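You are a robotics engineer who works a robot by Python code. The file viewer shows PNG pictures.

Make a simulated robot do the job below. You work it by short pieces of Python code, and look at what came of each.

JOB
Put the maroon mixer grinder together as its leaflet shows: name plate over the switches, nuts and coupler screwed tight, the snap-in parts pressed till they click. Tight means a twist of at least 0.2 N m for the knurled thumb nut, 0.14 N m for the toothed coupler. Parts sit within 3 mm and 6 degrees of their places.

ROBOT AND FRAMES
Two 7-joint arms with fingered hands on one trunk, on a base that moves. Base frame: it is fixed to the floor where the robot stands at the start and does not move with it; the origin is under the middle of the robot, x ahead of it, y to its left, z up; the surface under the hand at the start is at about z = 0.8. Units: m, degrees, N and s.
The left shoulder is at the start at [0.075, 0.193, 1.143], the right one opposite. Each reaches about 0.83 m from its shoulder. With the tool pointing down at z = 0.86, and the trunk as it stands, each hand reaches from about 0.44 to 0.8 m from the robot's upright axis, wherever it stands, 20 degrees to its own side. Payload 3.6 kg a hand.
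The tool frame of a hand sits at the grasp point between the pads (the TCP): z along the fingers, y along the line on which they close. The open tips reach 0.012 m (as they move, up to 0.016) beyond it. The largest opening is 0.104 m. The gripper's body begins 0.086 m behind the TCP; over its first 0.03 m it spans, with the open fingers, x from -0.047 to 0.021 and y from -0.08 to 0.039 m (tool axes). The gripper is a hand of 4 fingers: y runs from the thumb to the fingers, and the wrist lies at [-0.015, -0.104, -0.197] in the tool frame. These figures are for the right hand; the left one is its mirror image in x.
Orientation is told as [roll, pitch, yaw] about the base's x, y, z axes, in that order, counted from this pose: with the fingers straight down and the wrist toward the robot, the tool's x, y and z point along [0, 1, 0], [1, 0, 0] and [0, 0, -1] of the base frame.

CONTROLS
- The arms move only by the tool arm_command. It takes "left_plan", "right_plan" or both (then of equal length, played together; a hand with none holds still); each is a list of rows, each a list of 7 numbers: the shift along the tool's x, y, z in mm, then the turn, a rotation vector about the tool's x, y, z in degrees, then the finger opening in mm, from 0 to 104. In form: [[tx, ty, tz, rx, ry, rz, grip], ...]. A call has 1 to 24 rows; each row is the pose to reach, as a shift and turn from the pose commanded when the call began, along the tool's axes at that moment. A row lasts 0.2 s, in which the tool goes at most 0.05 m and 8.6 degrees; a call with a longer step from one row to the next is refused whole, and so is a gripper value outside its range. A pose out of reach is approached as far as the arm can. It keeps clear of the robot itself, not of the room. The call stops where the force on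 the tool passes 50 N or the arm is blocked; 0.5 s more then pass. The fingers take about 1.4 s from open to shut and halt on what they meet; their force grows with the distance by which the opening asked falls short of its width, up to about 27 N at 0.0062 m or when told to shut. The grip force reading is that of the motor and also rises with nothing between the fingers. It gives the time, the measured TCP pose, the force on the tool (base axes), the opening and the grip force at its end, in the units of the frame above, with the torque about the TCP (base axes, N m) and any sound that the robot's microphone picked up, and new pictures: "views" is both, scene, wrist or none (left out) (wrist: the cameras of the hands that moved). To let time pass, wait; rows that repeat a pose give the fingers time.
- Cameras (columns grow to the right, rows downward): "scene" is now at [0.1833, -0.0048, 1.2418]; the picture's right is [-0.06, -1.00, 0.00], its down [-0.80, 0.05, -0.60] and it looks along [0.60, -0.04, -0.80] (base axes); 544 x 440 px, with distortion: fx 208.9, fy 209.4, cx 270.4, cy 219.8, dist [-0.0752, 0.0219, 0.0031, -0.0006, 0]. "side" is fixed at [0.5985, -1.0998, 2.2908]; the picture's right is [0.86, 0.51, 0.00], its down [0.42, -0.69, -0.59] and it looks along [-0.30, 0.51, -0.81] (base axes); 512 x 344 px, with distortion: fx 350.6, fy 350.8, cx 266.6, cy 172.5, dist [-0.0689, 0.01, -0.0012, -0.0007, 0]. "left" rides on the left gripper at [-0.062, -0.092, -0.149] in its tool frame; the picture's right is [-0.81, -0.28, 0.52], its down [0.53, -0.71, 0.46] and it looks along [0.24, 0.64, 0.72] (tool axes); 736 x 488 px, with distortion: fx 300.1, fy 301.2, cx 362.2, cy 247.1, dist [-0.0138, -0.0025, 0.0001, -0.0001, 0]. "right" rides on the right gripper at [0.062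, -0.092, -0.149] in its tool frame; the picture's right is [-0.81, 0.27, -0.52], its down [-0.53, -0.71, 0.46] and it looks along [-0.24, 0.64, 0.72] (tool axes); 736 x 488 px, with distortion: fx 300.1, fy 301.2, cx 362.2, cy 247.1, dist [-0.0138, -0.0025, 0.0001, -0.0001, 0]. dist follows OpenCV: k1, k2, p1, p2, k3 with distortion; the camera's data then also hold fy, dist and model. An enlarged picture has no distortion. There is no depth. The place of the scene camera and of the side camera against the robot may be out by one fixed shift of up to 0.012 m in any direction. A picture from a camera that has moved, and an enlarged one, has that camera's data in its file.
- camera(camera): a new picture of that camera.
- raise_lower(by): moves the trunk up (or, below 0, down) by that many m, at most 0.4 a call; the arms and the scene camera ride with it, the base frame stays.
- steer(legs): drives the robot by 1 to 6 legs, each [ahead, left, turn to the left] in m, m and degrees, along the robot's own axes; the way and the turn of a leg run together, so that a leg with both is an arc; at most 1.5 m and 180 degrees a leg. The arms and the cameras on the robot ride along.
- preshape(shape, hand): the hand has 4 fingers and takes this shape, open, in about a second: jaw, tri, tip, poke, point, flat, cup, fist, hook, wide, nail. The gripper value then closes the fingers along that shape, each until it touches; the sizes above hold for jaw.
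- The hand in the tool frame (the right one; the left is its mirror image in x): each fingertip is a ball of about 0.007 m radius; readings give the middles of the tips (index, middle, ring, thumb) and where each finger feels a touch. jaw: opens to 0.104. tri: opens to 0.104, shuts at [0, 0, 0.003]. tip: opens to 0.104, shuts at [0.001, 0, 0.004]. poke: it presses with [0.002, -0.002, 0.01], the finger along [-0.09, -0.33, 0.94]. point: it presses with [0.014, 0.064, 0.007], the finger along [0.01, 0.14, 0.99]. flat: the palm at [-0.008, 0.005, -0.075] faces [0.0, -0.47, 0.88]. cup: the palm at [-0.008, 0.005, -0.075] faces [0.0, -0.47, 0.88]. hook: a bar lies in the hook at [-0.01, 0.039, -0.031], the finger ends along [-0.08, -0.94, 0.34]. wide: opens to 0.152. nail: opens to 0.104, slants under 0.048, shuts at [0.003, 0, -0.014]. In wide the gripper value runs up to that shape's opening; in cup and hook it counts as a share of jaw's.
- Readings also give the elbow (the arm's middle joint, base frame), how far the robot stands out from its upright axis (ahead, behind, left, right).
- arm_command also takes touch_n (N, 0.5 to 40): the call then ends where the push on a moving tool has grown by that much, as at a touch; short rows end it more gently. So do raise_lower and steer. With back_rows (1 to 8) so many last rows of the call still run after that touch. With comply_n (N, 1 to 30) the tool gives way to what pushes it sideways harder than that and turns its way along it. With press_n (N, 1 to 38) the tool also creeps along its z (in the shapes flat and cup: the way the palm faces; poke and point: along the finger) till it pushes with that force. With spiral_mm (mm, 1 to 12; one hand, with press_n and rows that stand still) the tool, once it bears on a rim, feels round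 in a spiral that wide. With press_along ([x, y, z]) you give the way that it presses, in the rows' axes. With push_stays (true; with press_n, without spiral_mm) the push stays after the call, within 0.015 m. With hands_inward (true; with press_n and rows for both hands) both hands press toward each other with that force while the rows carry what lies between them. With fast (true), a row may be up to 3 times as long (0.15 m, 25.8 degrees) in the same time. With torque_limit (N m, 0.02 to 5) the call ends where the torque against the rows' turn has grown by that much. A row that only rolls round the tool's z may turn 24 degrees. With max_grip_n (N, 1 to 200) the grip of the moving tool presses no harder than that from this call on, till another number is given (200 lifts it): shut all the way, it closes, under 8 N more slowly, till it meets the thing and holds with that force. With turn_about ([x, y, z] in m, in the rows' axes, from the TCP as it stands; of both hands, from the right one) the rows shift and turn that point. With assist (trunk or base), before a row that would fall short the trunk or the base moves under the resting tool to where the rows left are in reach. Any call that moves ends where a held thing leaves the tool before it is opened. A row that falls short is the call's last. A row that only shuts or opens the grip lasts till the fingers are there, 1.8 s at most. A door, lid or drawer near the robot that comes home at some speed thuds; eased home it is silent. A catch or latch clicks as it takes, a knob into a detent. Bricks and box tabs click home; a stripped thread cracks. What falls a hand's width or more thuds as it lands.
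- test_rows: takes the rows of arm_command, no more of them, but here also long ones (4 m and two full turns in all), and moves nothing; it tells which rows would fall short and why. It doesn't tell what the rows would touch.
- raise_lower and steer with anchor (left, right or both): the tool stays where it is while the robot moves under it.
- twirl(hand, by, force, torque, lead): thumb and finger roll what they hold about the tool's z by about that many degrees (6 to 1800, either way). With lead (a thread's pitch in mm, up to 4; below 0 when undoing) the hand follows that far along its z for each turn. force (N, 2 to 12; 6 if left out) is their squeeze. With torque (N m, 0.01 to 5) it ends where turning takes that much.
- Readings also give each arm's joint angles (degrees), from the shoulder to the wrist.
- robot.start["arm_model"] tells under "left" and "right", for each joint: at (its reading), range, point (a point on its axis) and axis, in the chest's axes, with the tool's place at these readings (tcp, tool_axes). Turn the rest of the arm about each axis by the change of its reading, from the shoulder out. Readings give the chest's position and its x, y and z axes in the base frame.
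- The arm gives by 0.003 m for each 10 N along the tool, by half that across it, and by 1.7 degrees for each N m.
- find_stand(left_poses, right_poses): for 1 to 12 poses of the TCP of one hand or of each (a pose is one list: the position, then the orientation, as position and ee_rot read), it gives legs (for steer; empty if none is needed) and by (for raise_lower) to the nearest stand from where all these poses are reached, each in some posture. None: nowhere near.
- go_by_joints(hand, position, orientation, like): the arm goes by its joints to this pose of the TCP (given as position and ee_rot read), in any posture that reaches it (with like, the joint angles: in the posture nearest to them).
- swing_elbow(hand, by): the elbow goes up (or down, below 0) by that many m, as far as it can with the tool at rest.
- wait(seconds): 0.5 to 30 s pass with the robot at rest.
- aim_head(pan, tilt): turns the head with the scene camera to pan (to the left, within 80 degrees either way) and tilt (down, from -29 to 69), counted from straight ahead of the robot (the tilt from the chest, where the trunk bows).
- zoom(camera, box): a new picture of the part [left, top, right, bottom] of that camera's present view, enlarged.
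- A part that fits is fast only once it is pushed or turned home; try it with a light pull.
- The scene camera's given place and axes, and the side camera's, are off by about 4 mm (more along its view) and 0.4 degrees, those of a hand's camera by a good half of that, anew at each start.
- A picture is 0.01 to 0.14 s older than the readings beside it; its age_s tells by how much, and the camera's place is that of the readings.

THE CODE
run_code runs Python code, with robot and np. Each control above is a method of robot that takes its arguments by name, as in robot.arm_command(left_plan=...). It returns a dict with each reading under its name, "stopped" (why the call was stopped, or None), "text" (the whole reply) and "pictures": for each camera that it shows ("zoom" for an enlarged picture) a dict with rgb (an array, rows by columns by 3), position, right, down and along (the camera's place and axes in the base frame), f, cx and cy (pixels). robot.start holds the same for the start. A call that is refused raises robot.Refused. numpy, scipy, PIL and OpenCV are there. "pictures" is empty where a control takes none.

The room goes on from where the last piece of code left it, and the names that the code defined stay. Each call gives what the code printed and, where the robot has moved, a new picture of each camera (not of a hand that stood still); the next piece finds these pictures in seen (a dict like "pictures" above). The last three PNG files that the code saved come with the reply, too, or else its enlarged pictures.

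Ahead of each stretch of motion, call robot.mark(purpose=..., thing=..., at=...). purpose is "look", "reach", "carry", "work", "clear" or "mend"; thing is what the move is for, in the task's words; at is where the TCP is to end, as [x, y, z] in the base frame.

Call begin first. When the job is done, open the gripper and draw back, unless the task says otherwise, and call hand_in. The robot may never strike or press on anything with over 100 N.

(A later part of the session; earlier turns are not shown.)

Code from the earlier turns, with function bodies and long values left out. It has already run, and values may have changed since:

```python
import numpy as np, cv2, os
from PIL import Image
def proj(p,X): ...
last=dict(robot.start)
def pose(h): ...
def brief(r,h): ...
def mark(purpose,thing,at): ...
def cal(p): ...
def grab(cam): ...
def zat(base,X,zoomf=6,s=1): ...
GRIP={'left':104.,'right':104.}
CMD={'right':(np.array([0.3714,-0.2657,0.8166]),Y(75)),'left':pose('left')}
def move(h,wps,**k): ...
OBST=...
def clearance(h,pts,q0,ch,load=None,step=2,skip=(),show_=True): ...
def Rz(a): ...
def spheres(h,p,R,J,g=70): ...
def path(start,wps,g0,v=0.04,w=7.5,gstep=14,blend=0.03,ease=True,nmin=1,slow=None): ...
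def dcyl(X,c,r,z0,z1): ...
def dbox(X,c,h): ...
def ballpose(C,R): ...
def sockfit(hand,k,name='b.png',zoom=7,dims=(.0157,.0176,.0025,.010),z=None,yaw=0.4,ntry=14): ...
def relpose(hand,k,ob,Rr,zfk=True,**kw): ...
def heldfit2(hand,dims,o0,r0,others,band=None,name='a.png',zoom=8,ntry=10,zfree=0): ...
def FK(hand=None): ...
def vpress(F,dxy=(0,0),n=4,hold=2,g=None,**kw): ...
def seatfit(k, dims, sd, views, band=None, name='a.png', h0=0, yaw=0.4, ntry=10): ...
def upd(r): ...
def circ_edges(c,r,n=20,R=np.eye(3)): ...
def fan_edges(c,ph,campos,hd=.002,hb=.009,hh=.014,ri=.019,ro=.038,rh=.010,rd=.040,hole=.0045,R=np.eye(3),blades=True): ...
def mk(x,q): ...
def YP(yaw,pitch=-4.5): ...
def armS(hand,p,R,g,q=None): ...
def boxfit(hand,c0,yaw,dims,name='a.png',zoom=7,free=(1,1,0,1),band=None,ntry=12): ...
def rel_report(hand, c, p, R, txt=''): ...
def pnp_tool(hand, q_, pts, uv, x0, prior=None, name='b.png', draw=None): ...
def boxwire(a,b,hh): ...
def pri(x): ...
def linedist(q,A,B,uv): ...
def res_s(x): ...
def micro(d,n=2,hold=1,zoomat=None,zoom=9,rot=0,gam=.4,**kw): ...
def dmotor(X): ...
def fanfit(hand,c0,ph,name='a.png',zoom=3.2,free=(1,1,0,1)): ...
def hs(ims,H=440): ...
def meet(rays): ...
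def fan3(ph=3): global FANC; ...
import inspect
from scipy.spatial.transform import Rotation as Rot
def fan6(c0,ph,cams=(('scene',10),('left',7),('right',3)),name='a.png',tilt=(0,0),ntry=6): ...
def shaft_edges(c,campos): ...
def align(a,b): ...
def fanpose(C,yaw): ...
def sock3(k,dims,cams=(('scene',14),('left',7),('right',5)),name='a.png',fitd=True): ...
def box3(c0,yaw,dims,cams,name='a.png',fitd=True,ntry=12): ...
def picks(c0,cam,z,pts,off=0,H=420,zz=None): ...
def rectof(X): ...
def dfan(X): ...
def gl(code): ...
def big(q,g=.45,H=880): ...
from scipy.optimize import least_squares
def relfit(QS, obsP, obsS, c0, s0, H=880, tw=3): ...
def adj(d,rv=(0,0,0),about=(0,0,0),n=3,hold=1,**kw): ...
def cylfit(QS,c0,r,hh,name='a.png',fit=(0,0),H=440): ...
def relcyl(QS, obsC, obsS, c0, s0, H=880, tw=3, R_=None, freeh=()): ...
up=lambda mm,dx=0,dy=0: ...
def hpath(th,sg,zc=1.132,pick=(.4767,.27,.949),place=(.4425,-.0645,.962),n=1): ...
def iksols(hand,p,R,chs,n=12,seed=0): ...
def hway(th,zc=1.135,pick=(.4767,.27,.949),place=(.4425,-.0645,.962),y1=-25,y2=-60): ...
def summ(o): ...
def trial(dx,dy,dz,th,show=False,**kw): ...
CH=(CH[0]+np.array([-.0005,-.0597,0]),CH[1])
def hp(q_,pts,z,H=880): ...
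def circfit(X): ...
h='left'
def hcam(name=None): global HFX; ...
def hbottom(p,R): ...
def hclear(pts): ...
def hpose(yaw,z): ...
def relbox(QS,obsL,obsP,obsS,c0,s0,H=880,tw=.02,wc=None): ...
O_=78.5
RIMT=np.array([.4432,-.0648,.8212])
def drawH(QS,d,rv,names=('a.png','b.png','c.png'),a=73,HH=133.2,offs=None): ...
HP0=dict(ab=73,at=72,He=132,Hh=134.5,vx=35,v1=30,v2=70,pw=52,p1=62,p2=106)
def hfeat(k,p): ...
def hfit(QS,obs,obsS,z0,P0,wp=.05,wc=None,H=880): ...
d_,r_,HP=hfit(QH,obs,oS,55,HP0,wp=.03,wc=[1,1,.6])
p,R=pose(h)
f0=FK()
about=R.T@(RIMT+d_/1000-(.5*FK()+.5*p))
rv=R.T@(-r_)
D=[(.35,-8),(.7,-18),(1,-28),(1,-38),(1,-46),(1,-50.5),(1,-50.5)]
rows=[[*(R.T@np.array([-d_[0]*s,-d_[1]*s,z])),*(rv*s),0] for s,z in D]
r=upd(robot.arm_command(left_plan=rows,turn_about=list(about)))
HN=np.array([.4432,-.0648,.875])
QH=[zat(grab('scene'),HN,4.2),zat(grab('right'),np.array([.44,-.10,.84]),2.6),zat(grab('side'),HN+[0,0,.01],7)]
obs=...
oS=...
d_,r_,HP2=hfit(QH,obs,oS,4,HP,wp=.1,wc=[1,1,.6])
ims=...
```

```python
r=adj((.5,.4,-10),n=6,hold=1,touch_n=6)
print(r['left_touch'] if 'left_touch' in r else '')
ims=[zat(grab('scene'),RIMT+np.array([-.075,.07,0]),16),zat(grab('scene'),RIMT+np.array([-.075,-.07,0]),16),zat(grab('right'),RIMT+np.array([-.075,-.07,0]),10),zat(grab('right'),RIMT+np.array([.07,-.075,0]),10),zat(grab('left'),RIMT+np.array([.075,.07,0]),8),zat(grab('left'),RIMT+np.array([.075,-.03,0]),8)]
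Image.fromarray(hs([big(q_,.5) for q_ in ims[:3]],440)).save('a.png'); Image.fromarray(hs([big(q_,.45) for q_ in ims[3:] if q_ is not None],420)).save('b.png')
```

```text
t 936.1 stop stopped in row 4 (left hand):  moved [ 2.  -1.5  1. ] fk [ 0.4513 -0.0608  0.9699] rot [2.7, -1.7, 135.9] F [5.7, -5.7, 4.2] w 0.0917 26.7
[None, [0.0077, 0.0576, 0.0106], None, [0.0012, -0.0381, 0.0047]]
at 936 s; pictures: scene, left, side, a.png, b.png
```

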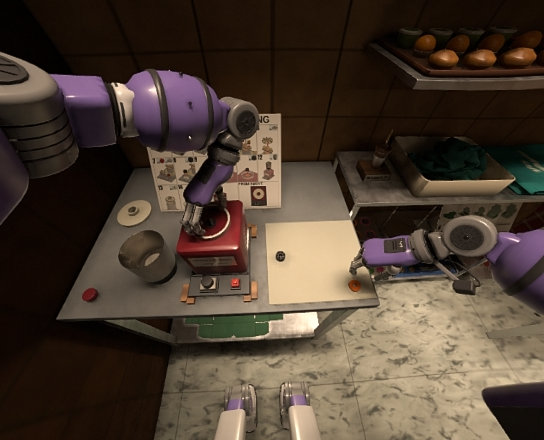

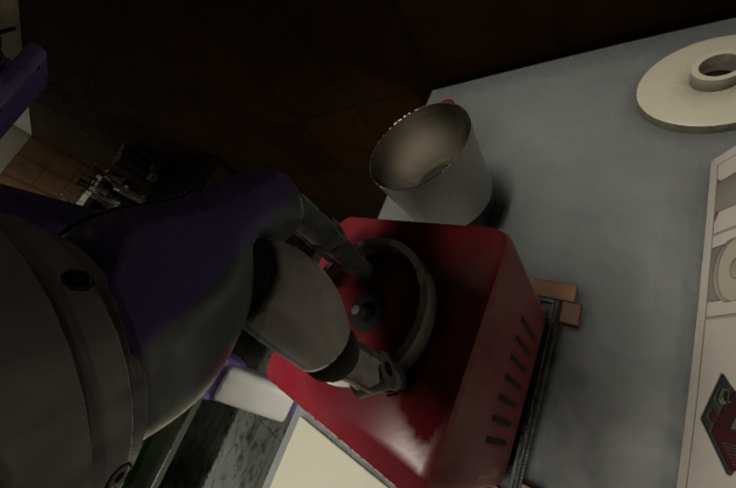

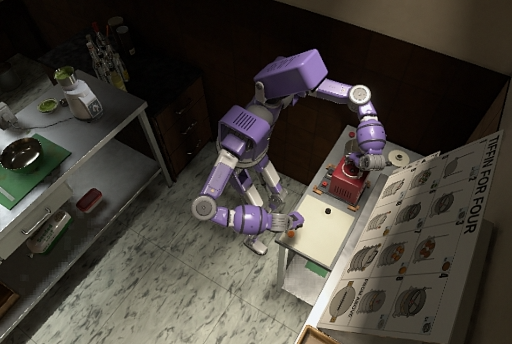

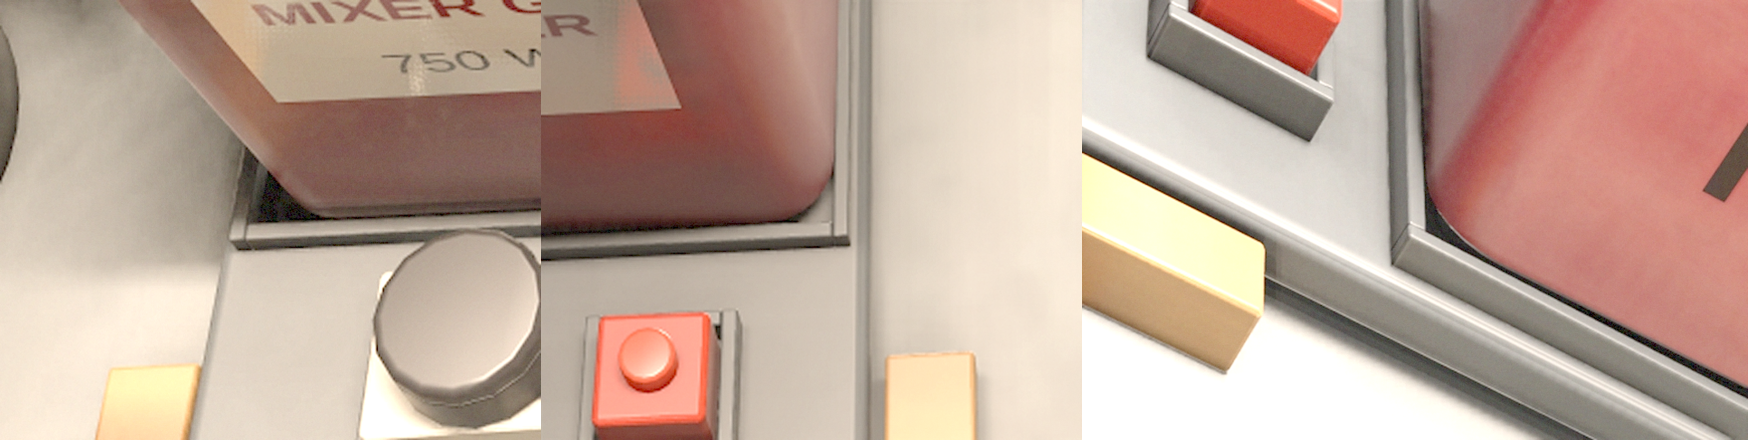

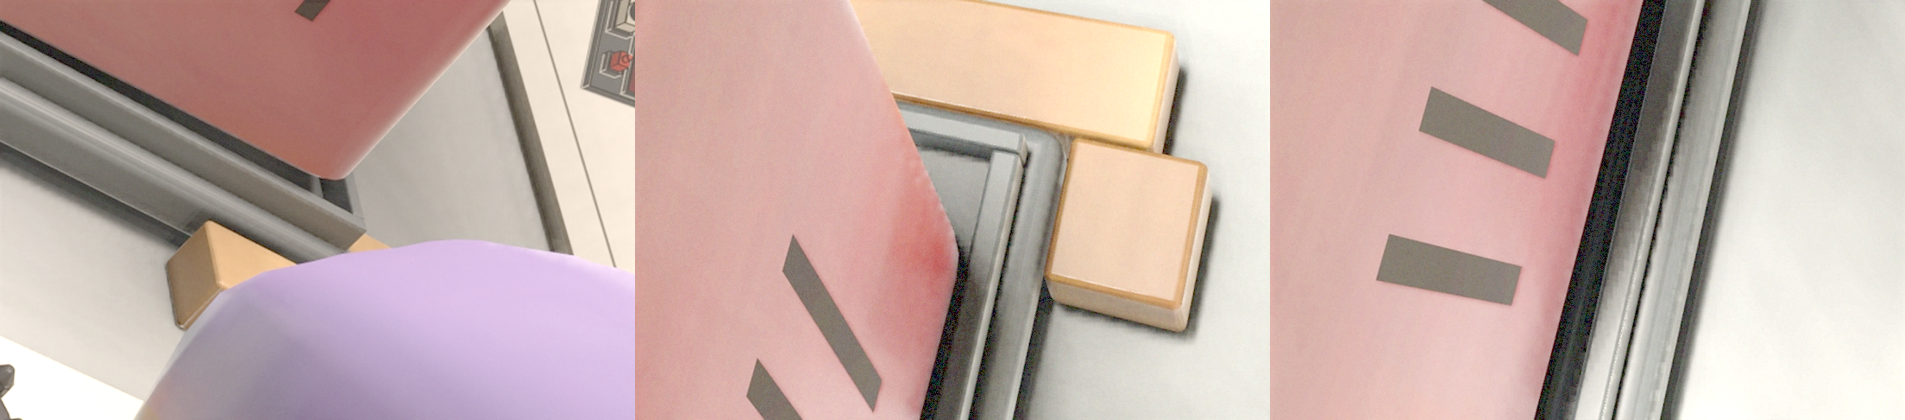

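```python
print(last['left_fingertips'],last['left_touch'],last['left_ft_torque'])
RG=np.array([.4432,-.0648,.96])
Image.fromarray(big(zat(grab('scene'),RG,6),.6)).save('a.png'); Image.fromarray(big(zat(grab('side'),RG-[0,0,.05],7),.6)).save('b.png'); Image.fromarray(big(zat(grab('right'),np.array([.44,-.10,.87]),2.2),.6)).save('c.png')
```

```text
[[-0.0057, 0.0302, 0.0081], [0.0114, 0.0561, 0.0036], [0.0275, 0.0437, 0.0009], [-0.0001, -0.0415, 0.0045]] [None, [0.0077, 0.0576, 0.0106], None, [0.0012, -0.0381, 0.0047]] [0.05, 0.09, -0.07]
at 936 s; pictures: a.png, b.png, c.png
```

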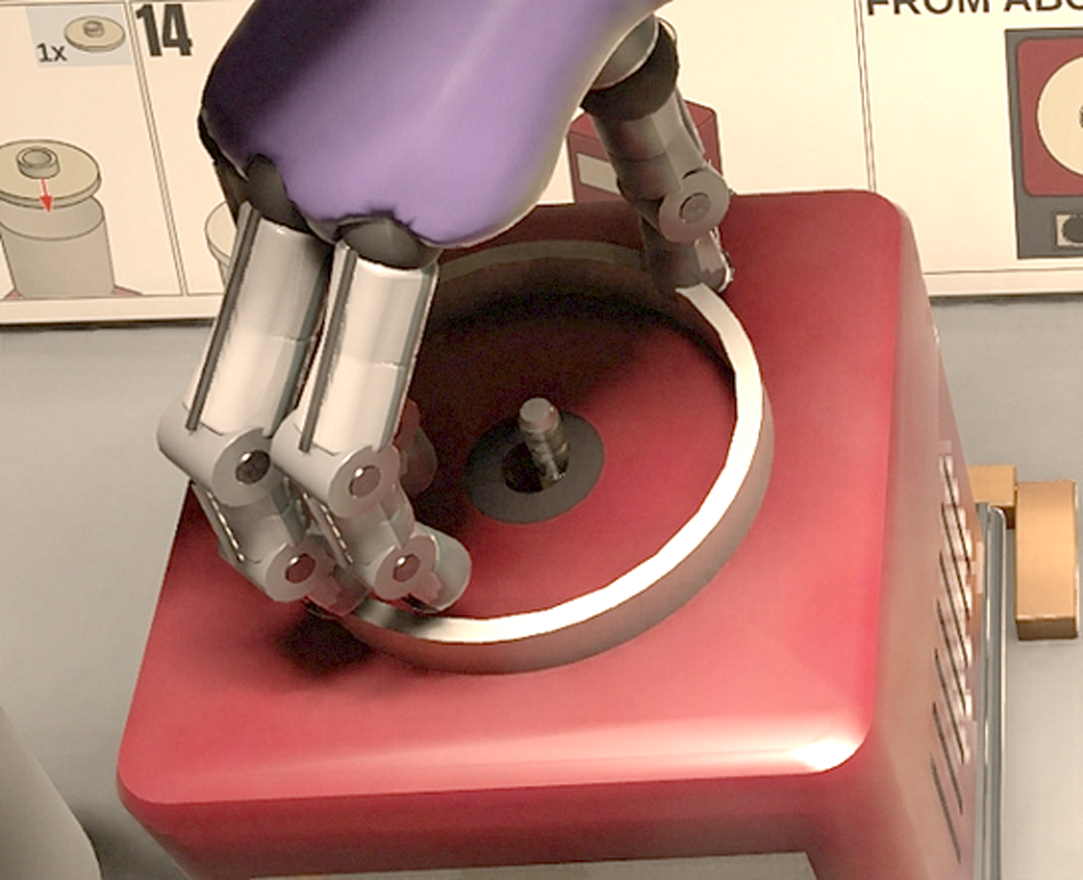

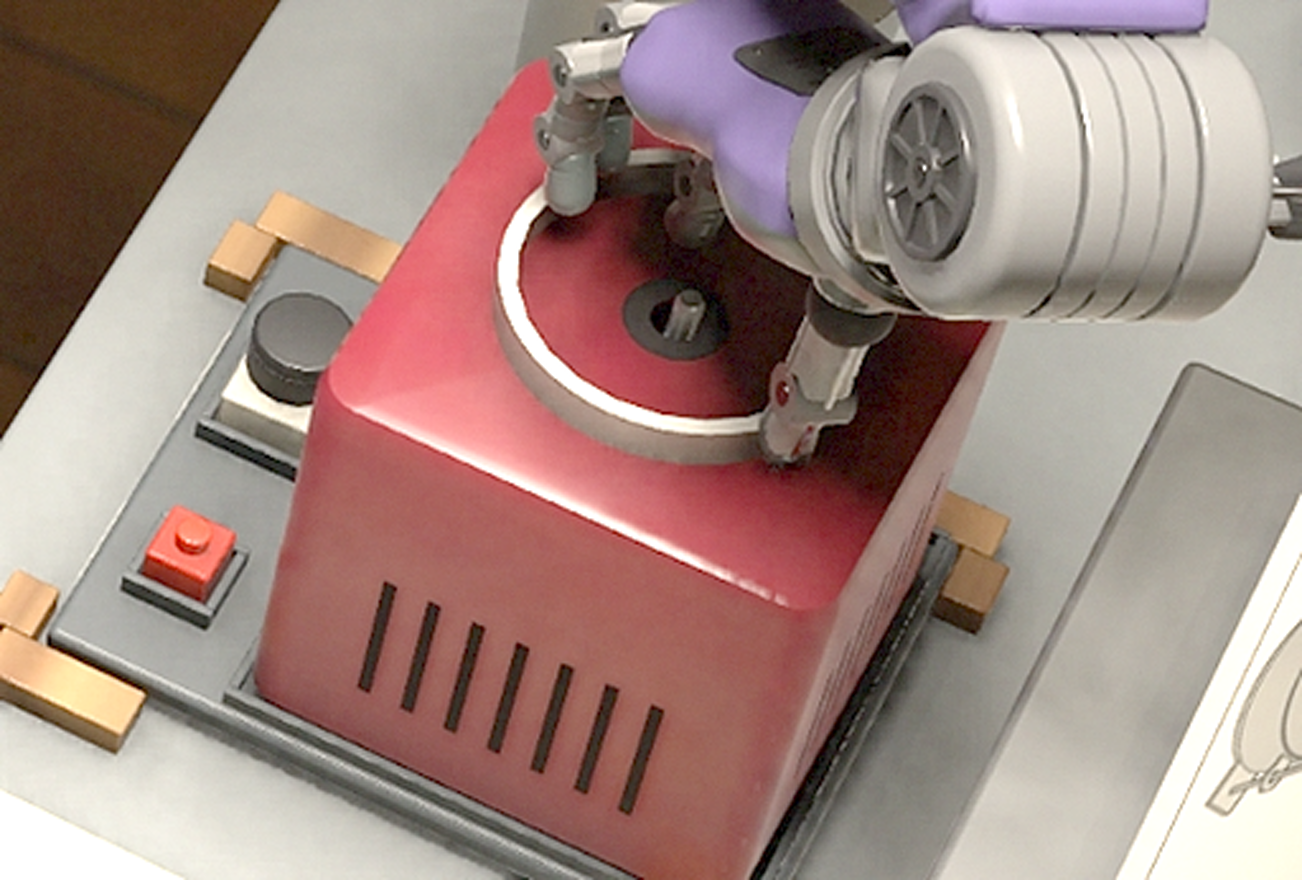

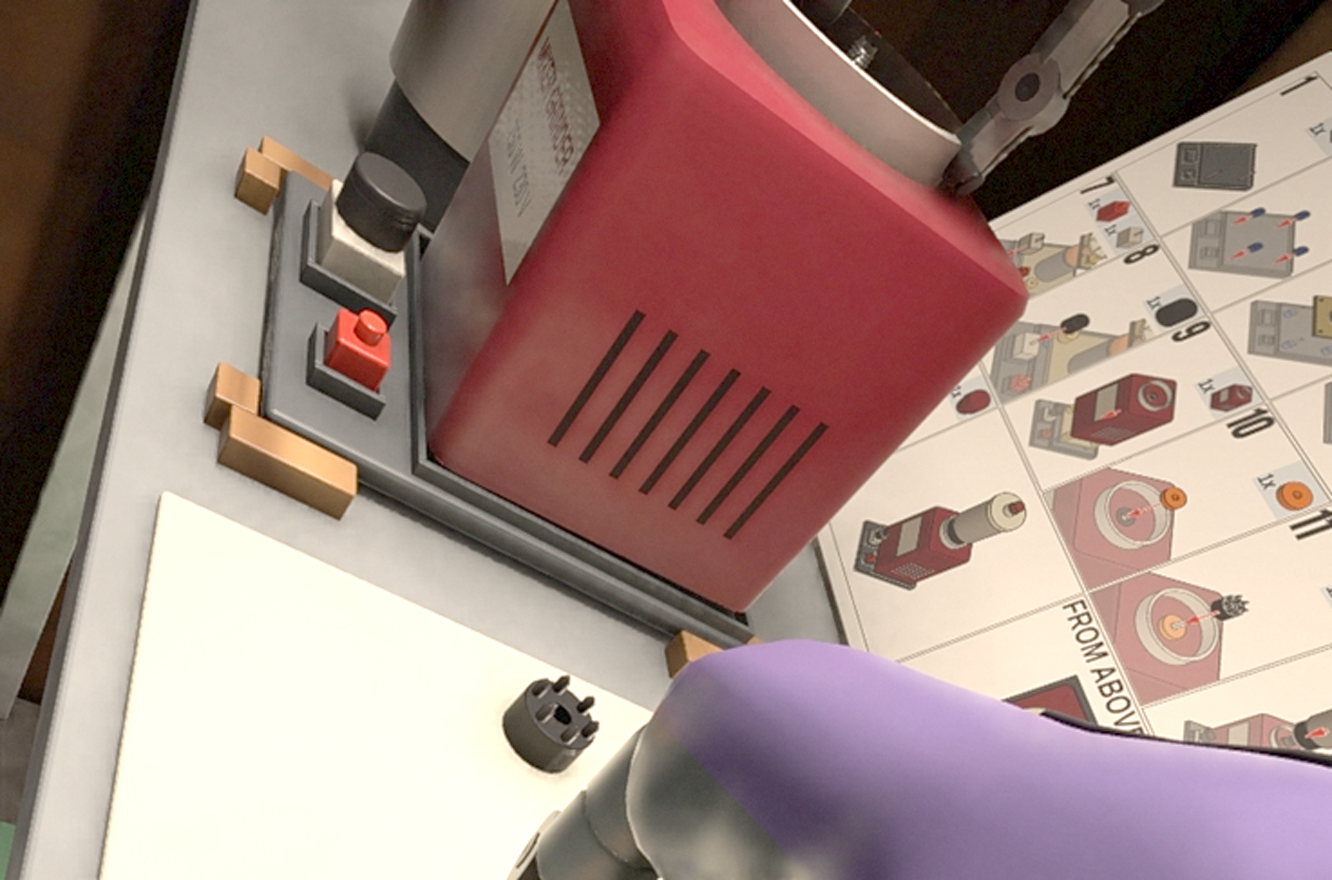

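```python
mark('mend','housing',pose(h)[0]+[.008,-.008,.03])
p,R=pose(h); T=lambda ty,z,g:[*(np.array([0,ty,0])+R.T@np.array([0,0,z])),0,0,0,g]
rows=[T(-4,1,66),T(-9,3,70),T(-12,7,72),T(-12,15,72),T(-8,28,72),T(-8,28,72)]
r=upd(robot.arm_command(left_plan=rows,max_grip_n=4)); GRIP[h]=72; CMD[h]=(.5*FK()+.5*pose(h)[0],pose(h)[1]); brief(r,h); print(r['left_fingertips'])
QH=[zat(grab('scene'),HN,4.2),zat(grab('right'),np.array([.44,-.10,.84]),2.6),zat(grab('side'),HN+[0,0,.01],7)]
for q_,n_ in zip(QH,('a.png','b.png','c.png')): Image.fromarray(big(q_,.6)).save(n_)
```

```text
t=937.8 stop=None pos=[0.4541, -0.0645, 0.9992] rot=[2.5, -1.6, 136.1] F=[0.5, -0.1, -1.1] T=[-0.02, -0.01, -0.03] w=0.0749 g=0.1
   q=[112.3, 14.4, -111.0, 73.0, 110.6, -109.8, -168.4] elbow=[0.3537, 0.0666, 1.2771]
   > left joints allow a turn about the tool's z of: [0.0, -160.0]
[[-0.0066, 0.0415, 0.0042], [0.0117, 0.0466, 0.0037], [0.0275, 0.0437, 0.0009], [-0.0002, -0.0456, 0.0029]]
at 938 s; pictures: scene, left, side, a.png, b.png, c.png
```

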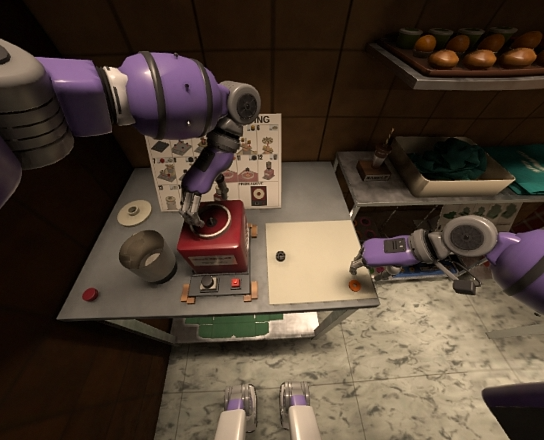

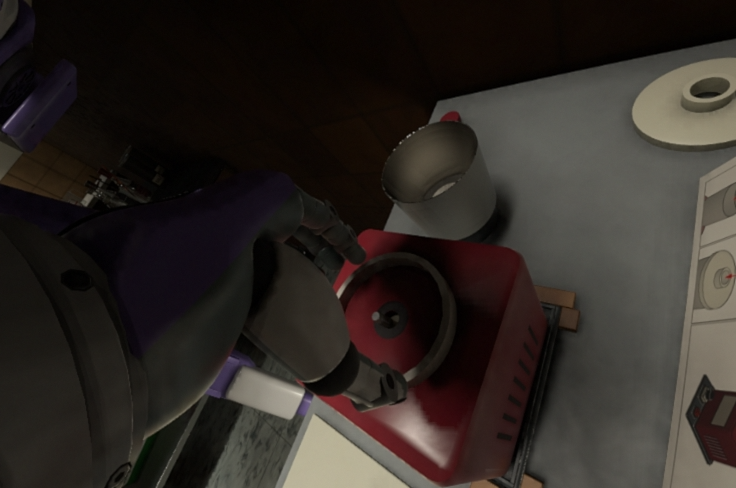

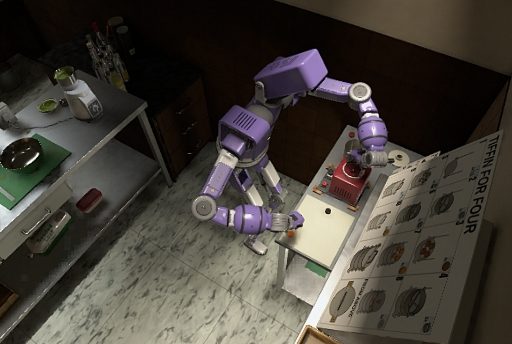

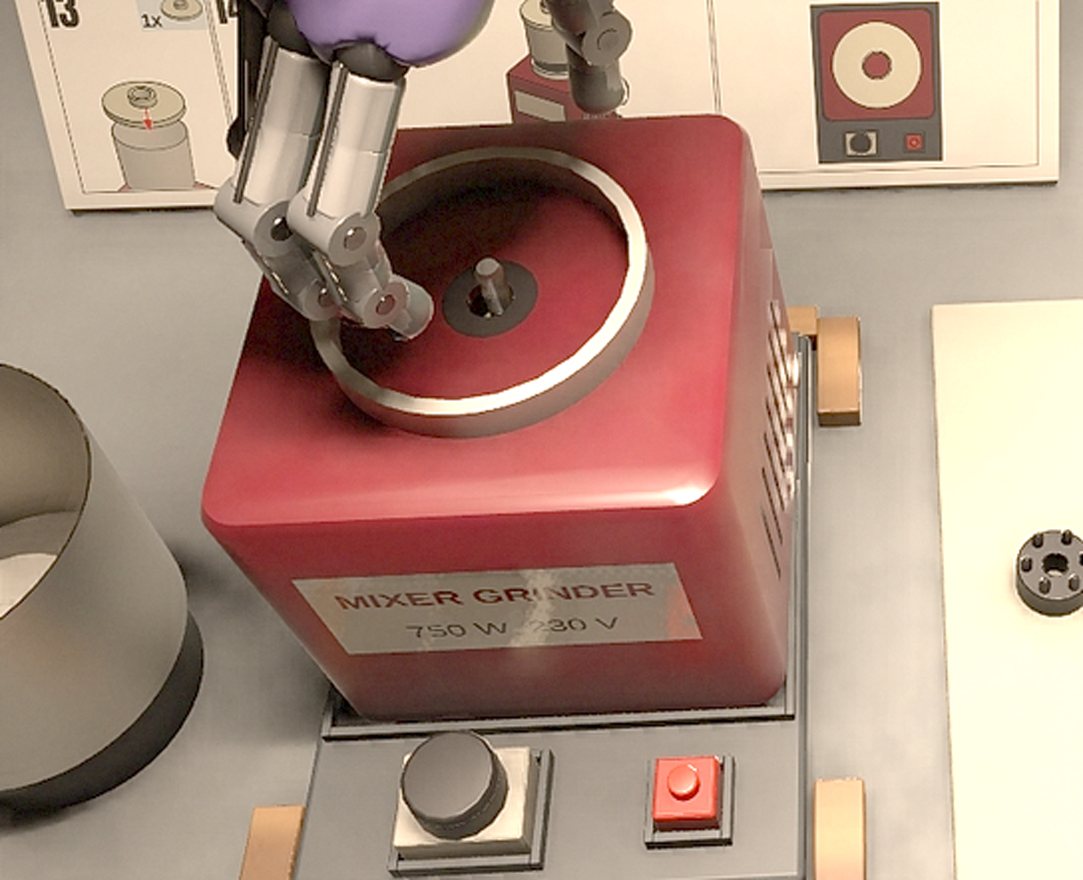

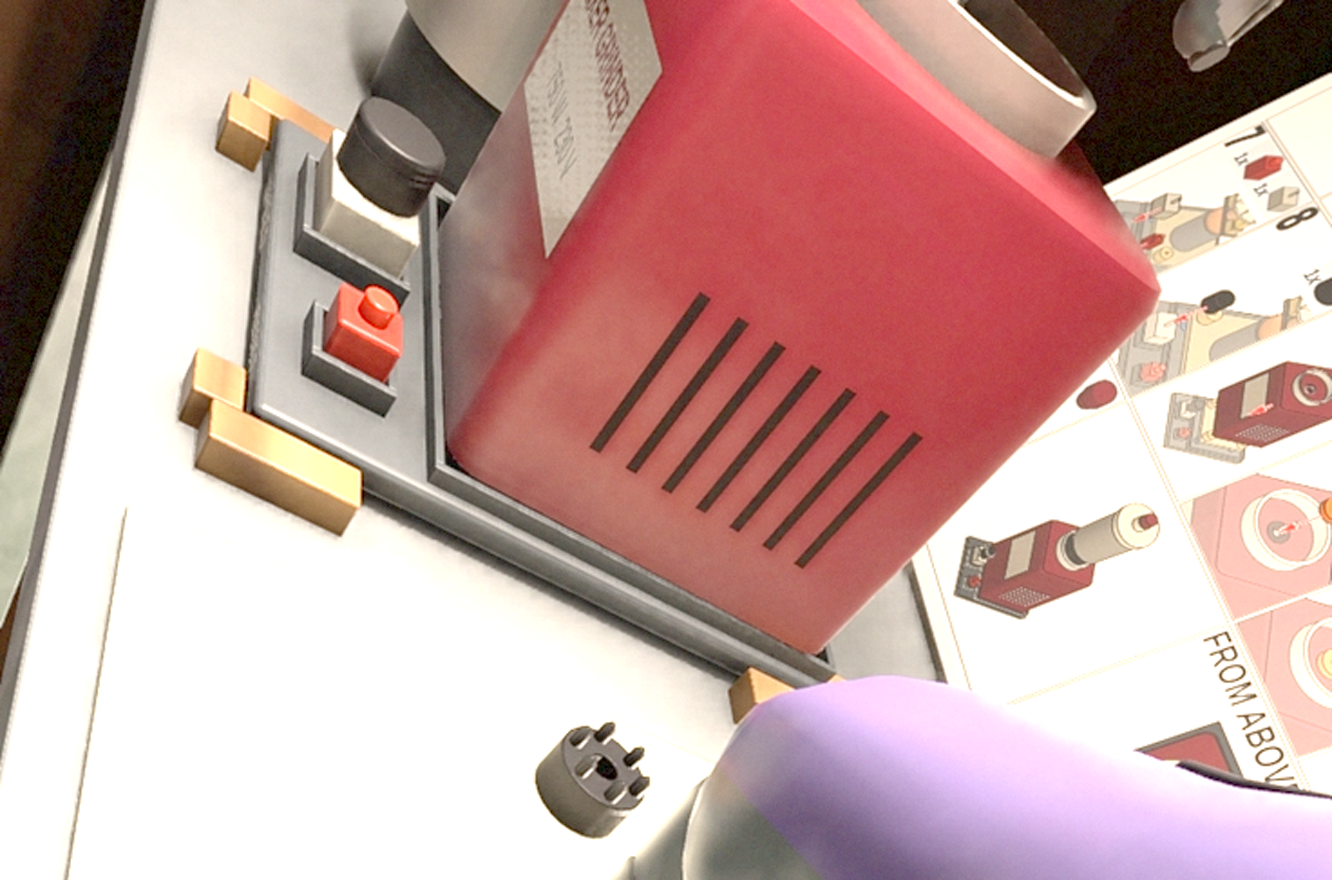

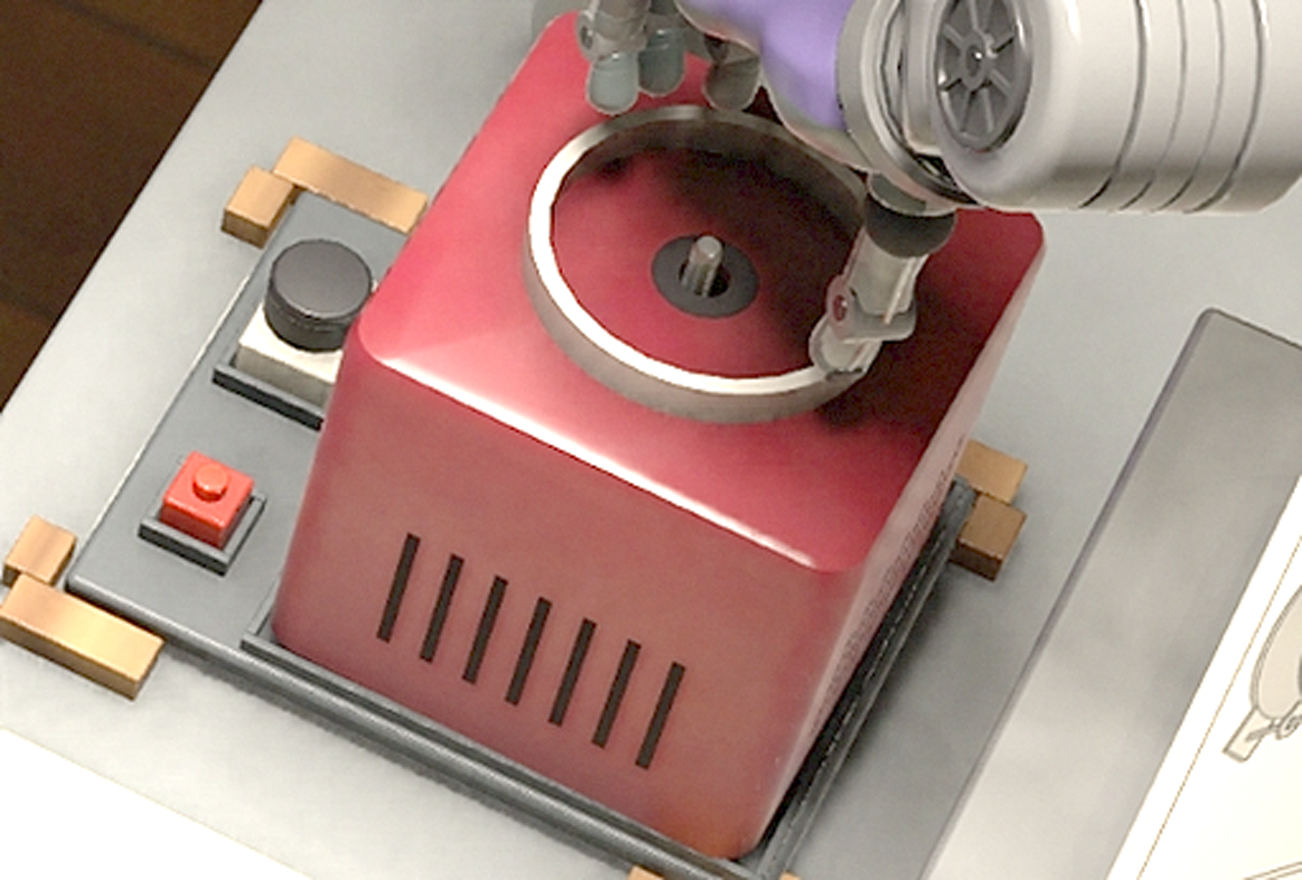

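```python
obs=[dict(FB=[(385,720),(750,705)],FT=[(235,526),(680,505)],BT=[(400,128),(715,115)],LT=[(207,490),(255,300)],RT=[(722,470),(742,145)],hole=(490,298),p_lt=(293,579),p_rt=(676,563),p_rb=(703,639),p_lb=(347,654)),
     dict(FB=[(440,245),(446,430)],v_nt=(703,295),v_nb=(596,449),v_ft=(915,436),v_fb=(802,566),p_rb=(547,259),p_rt=(661,69),p_lb=(524,87)),
     dict(RT=[(385,368),(795,565)],RB=[(300,658),(710,854)],FT=[(368,295),(535,40)],BT=[(868,545),(1040,255)],hole=(705,275),v_nt=(412,536),v_nb=(383,640),v_ft=(678,664),v_fb=(643,766))]
oS=[[((-O_,O_,0),(323,738)),((-O_,-O_,0),(795,717)),((O_,-O_,0),(810,335))],[((-O_,-O_,0),(434,474)),((-O_,O_,0),(435,186))],[((-O_,-O_,0),(243,637)),((O_,O_,0),(975,485))]]
d_,r_,HP3=hfit(QH,obs,oS,0,HP2,wp=.5,wc=[1,1,.6])
def corners():
    ims=[zat(grab('scene'),RIMT+np.array([-.075,.07,0]),16),zat(grab('scene'),RIMT+np.array([-.075,-.07,0]),16),zat(grab('right'),RIMT+np.array([-.075,-.07,0]),10),zat(grab('right'),RIMT+np.array([.07,-.075,0]),10),zat(grab('left'),RIMT+np.array([.075,.07,0]),8),zat(grab('left'),RIMT+np.array([.075,-.06,0]),8)]
    Image.fromarray(hs([big(q_,.5) for q_ in ims[:3]],440)).save('a.png'); Image.fromarray(hs([big(q_,.45) for q_ in ims[3:] if q_ is not None],420)).save('b.png')
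corners()
```

```text
bottom - rim [-0.15 -1.98 -0.98] rot [-2.17 -0.32 -0.67] top [ -0.9   3.1 132.9] seat yaw -0.38 off [ 1.3 -0.3  2.7 -0.8  1.2  0.4] rms 0.58
{'ab': 73.8, 'at': 72.0, 'He': 133.6, 'Hh': 136.3, 'vx': 39.1, 'v1': 24.8, 'v2': 73.6, 'pw': 55.0, 'p1': 54.3, 'p2': 104.9}
at 938 s; pictures: a.png, b.png
```

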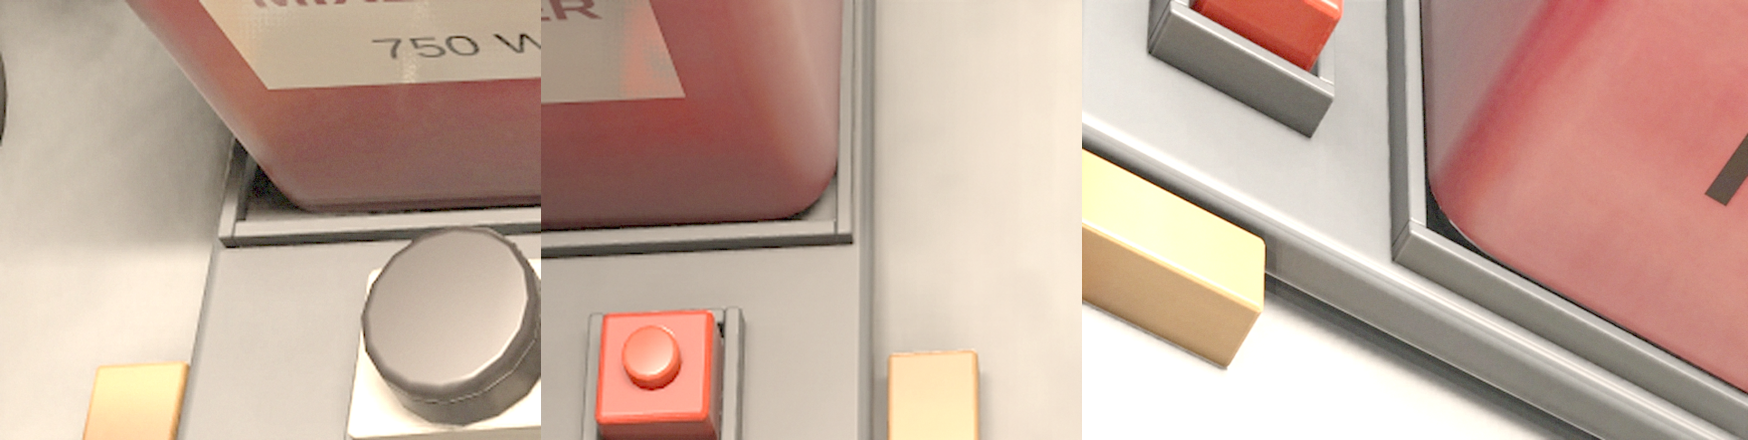

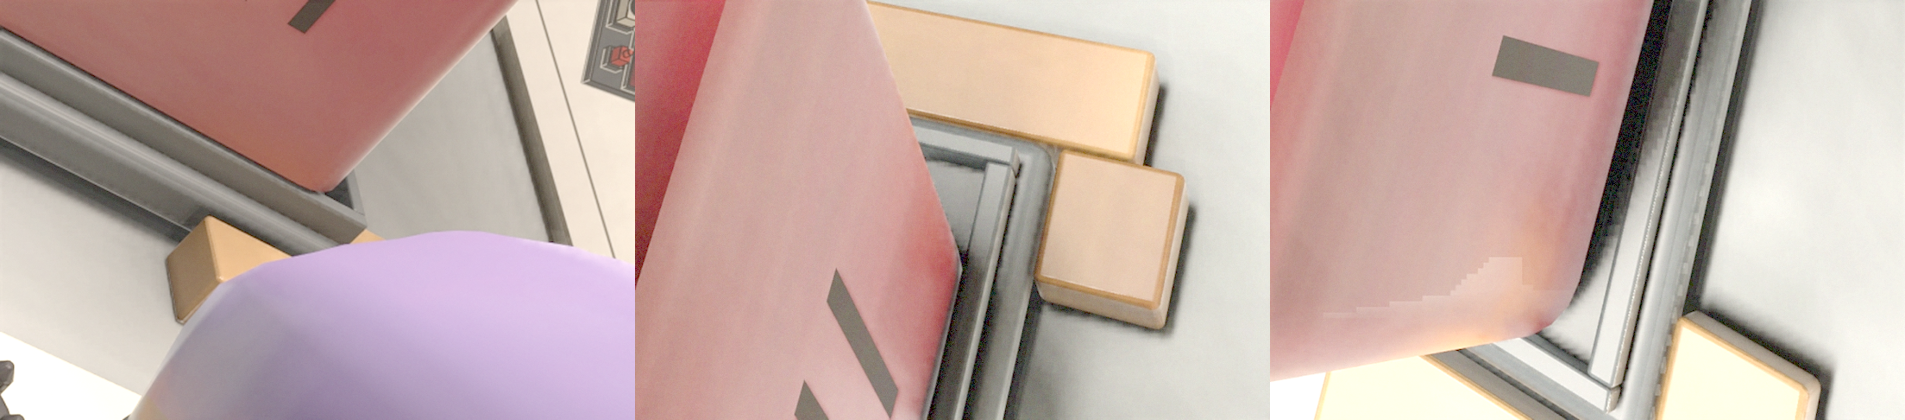

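```python
HS=np.array([.4432,-.0648,.817])
def dhousing2(X): return min(dbox(X,HS+[0,0,.068],np.array([.0745,.0745,.068])),dcyl(X,HS,.049,.95,.966))
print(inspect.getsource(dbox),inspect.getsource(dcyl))
OBST['housing']=dhousing2; OBST.pop('fan'); OBST['motor']=lambda X: dcyl(X,HS,.004,.95,.9715)
h='right'; Rn=YP(90,-30); tipo=Rn@np.array([0,.042,.0035]); pn=np.array([.472,-.1388-.007,.868])-tipo; print(pn)
W=[(np.array([.42,-.30,.885]),YP(82,-18),62),(pn+[0,-.03,.004],Rn,70),(pn+[0,-.007,0],Rn,70)]
pts=path(CMD[h],W,42,v=.035,blend=.03); o=clearance(h,pts,np.array(last['right_joint angles']),CH,step=2)
print(min((dcyl(X,np.array([.4173,-.2343,0]),.014,.8,.827)-r_,n_,i) for i,(p_,R_,g_) in enumerate(pts) for n_,X,r_ in spheres(h,p_,R_,o[i][3],g_)))
```

```text
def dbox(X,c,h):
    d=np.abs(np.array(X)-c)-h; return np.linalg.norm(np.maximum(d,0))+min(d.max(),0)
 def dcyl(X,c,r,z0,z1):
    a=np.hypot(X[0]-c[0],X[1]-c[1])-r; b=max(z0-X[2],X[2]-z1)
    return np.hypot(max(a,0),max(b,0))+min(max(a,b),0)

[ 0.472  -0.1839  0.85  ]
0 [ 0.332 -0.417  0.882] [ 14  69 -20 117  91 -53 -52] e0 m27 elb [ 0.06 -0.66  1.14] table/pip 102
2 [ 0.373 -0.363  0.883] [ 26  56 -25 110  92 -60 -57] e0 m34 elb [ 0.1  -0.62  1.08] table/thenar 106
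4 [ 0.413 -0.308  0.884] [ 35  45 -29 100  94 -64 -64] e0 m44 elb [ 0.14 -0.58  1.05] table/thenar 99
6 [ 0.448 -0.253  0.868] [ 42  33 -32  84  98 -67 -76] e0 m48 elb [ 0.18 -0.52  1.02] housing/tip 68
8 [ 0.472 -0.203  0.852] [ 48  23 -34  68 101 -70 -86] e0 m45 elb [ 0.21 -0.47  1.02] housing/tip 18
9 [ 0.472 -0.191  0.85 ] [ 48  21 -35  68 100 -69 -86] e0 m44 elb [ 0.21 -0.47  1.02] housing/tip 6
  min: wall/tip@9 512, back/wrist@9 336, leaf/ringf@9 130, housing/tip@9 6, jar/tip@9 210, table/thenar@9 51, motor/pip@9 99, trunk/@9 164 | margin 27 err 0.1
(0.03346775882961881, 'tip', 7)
at 938 s; pictures: none, as the robot has not moved
```

```python
mark('mend','housing',pn)
r=move(h,W,v=.035,blend=.03,hold=1); print(FK(),r['right_fingertips'])
pi_=(.5*FK()+.5*pose(h)[0])+pose(h)[1]@np.array(r['right_fingertips'][0]); print('index',pi_)
def corners2():
    ims=[zat(grab('scene'),RIMT+np.array([-.075,-.07,0]),16),zat(grab('right'),RIMT+np.array([-.0,-.075,0.01]),2.2),zat(grab('side'),RIMT+np.array([.04,-.075,0.01]),12)]
    Image.fromarray(hs([big(q_,.5) for q_ in ims],440)).save('a.png')
corners2()
```

```text
t=940.4 stop=None pos=[0.4723, -0.1925, 0.8496] rot=[0.0, -30.2, 90.2] F=[-0.1, 0.1, 0.3] T=[-0.01, 0.01, -0.01] w=0.0716 g=0.1
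   q=[47.8, 20.7, -33.7, 67.3, 99.7, -69.7, -86.7] elbow=[0.2141, -0.463, 1.0133]
   > right joints allow a turn about the tool's z of: [190.0, -100.0]
   meas-cmd [ 0.3 -1.6 -0.4]
[ 0.4708 -0.191   0.8465] [[0.0004, 0.0419, 0.0049], [-0.0086, -0.004, -0.0464], [-0.0246, -0.0073, -0.056], [-0.0003, -0.043, 0.0026]]
index [ 0.471  -0.1531  0.8649]
at 940 s; pictures: scene, right, side, a.png
```

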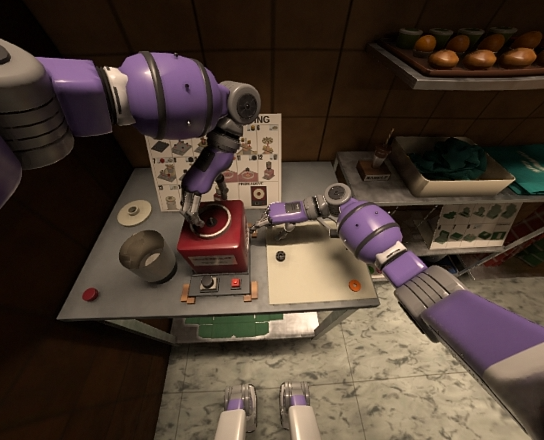

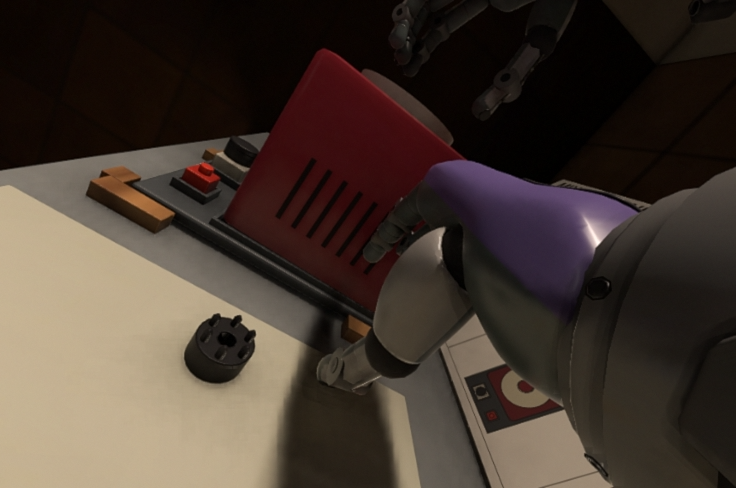

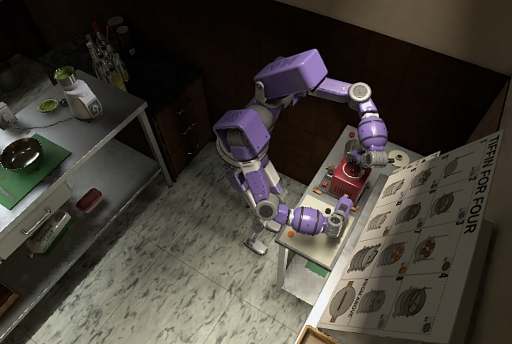

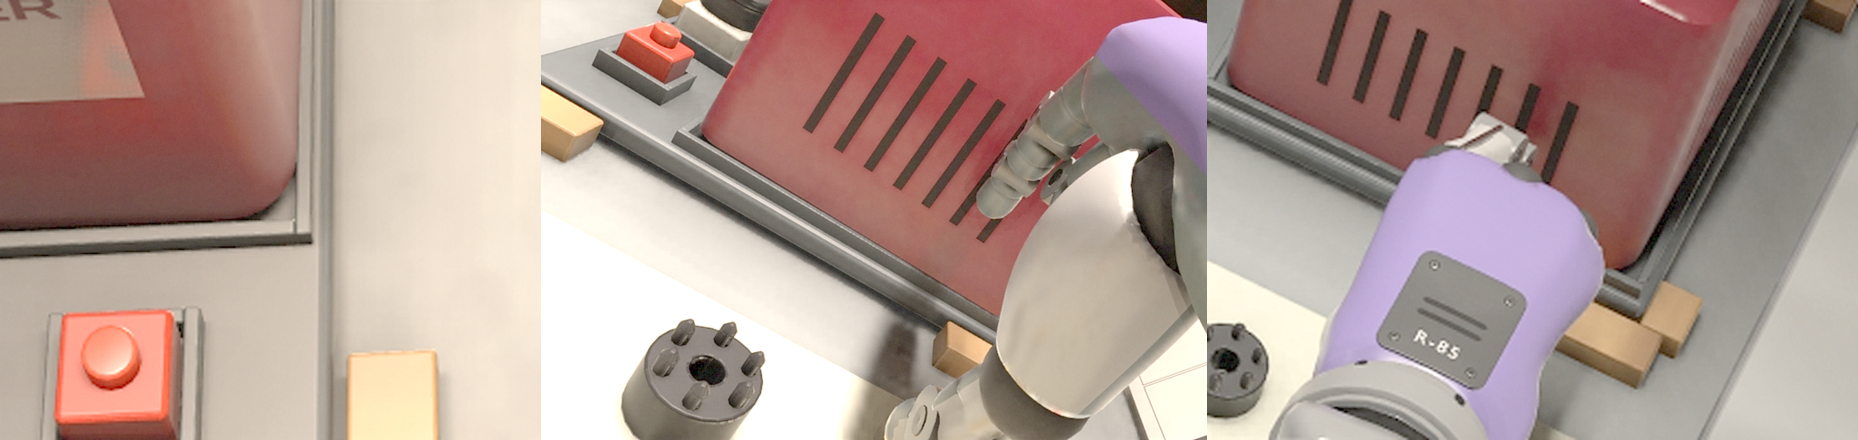

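```python
r=adj((0,9,0),n=5,hold=1,touch_n=5); print(r.get('right_touch'))
corners2(); Image.fromarray(big(zat(grab('scene'),HN,4.2),.6)).save('b.png')
```

```text
t 941.8 stop  moved [0.4 8.4 0.8] fk [ 0.4712 -0.1826  0.8473] rot [0.0, -30.2, 90.1] F [0.3, -1.7, 0.4] w 0.0703 0.0
[[0.0027, 0.0434, 0.0116], None, None, None]
at 942 s; pictures: scene, right, side, a.png, b.png
```

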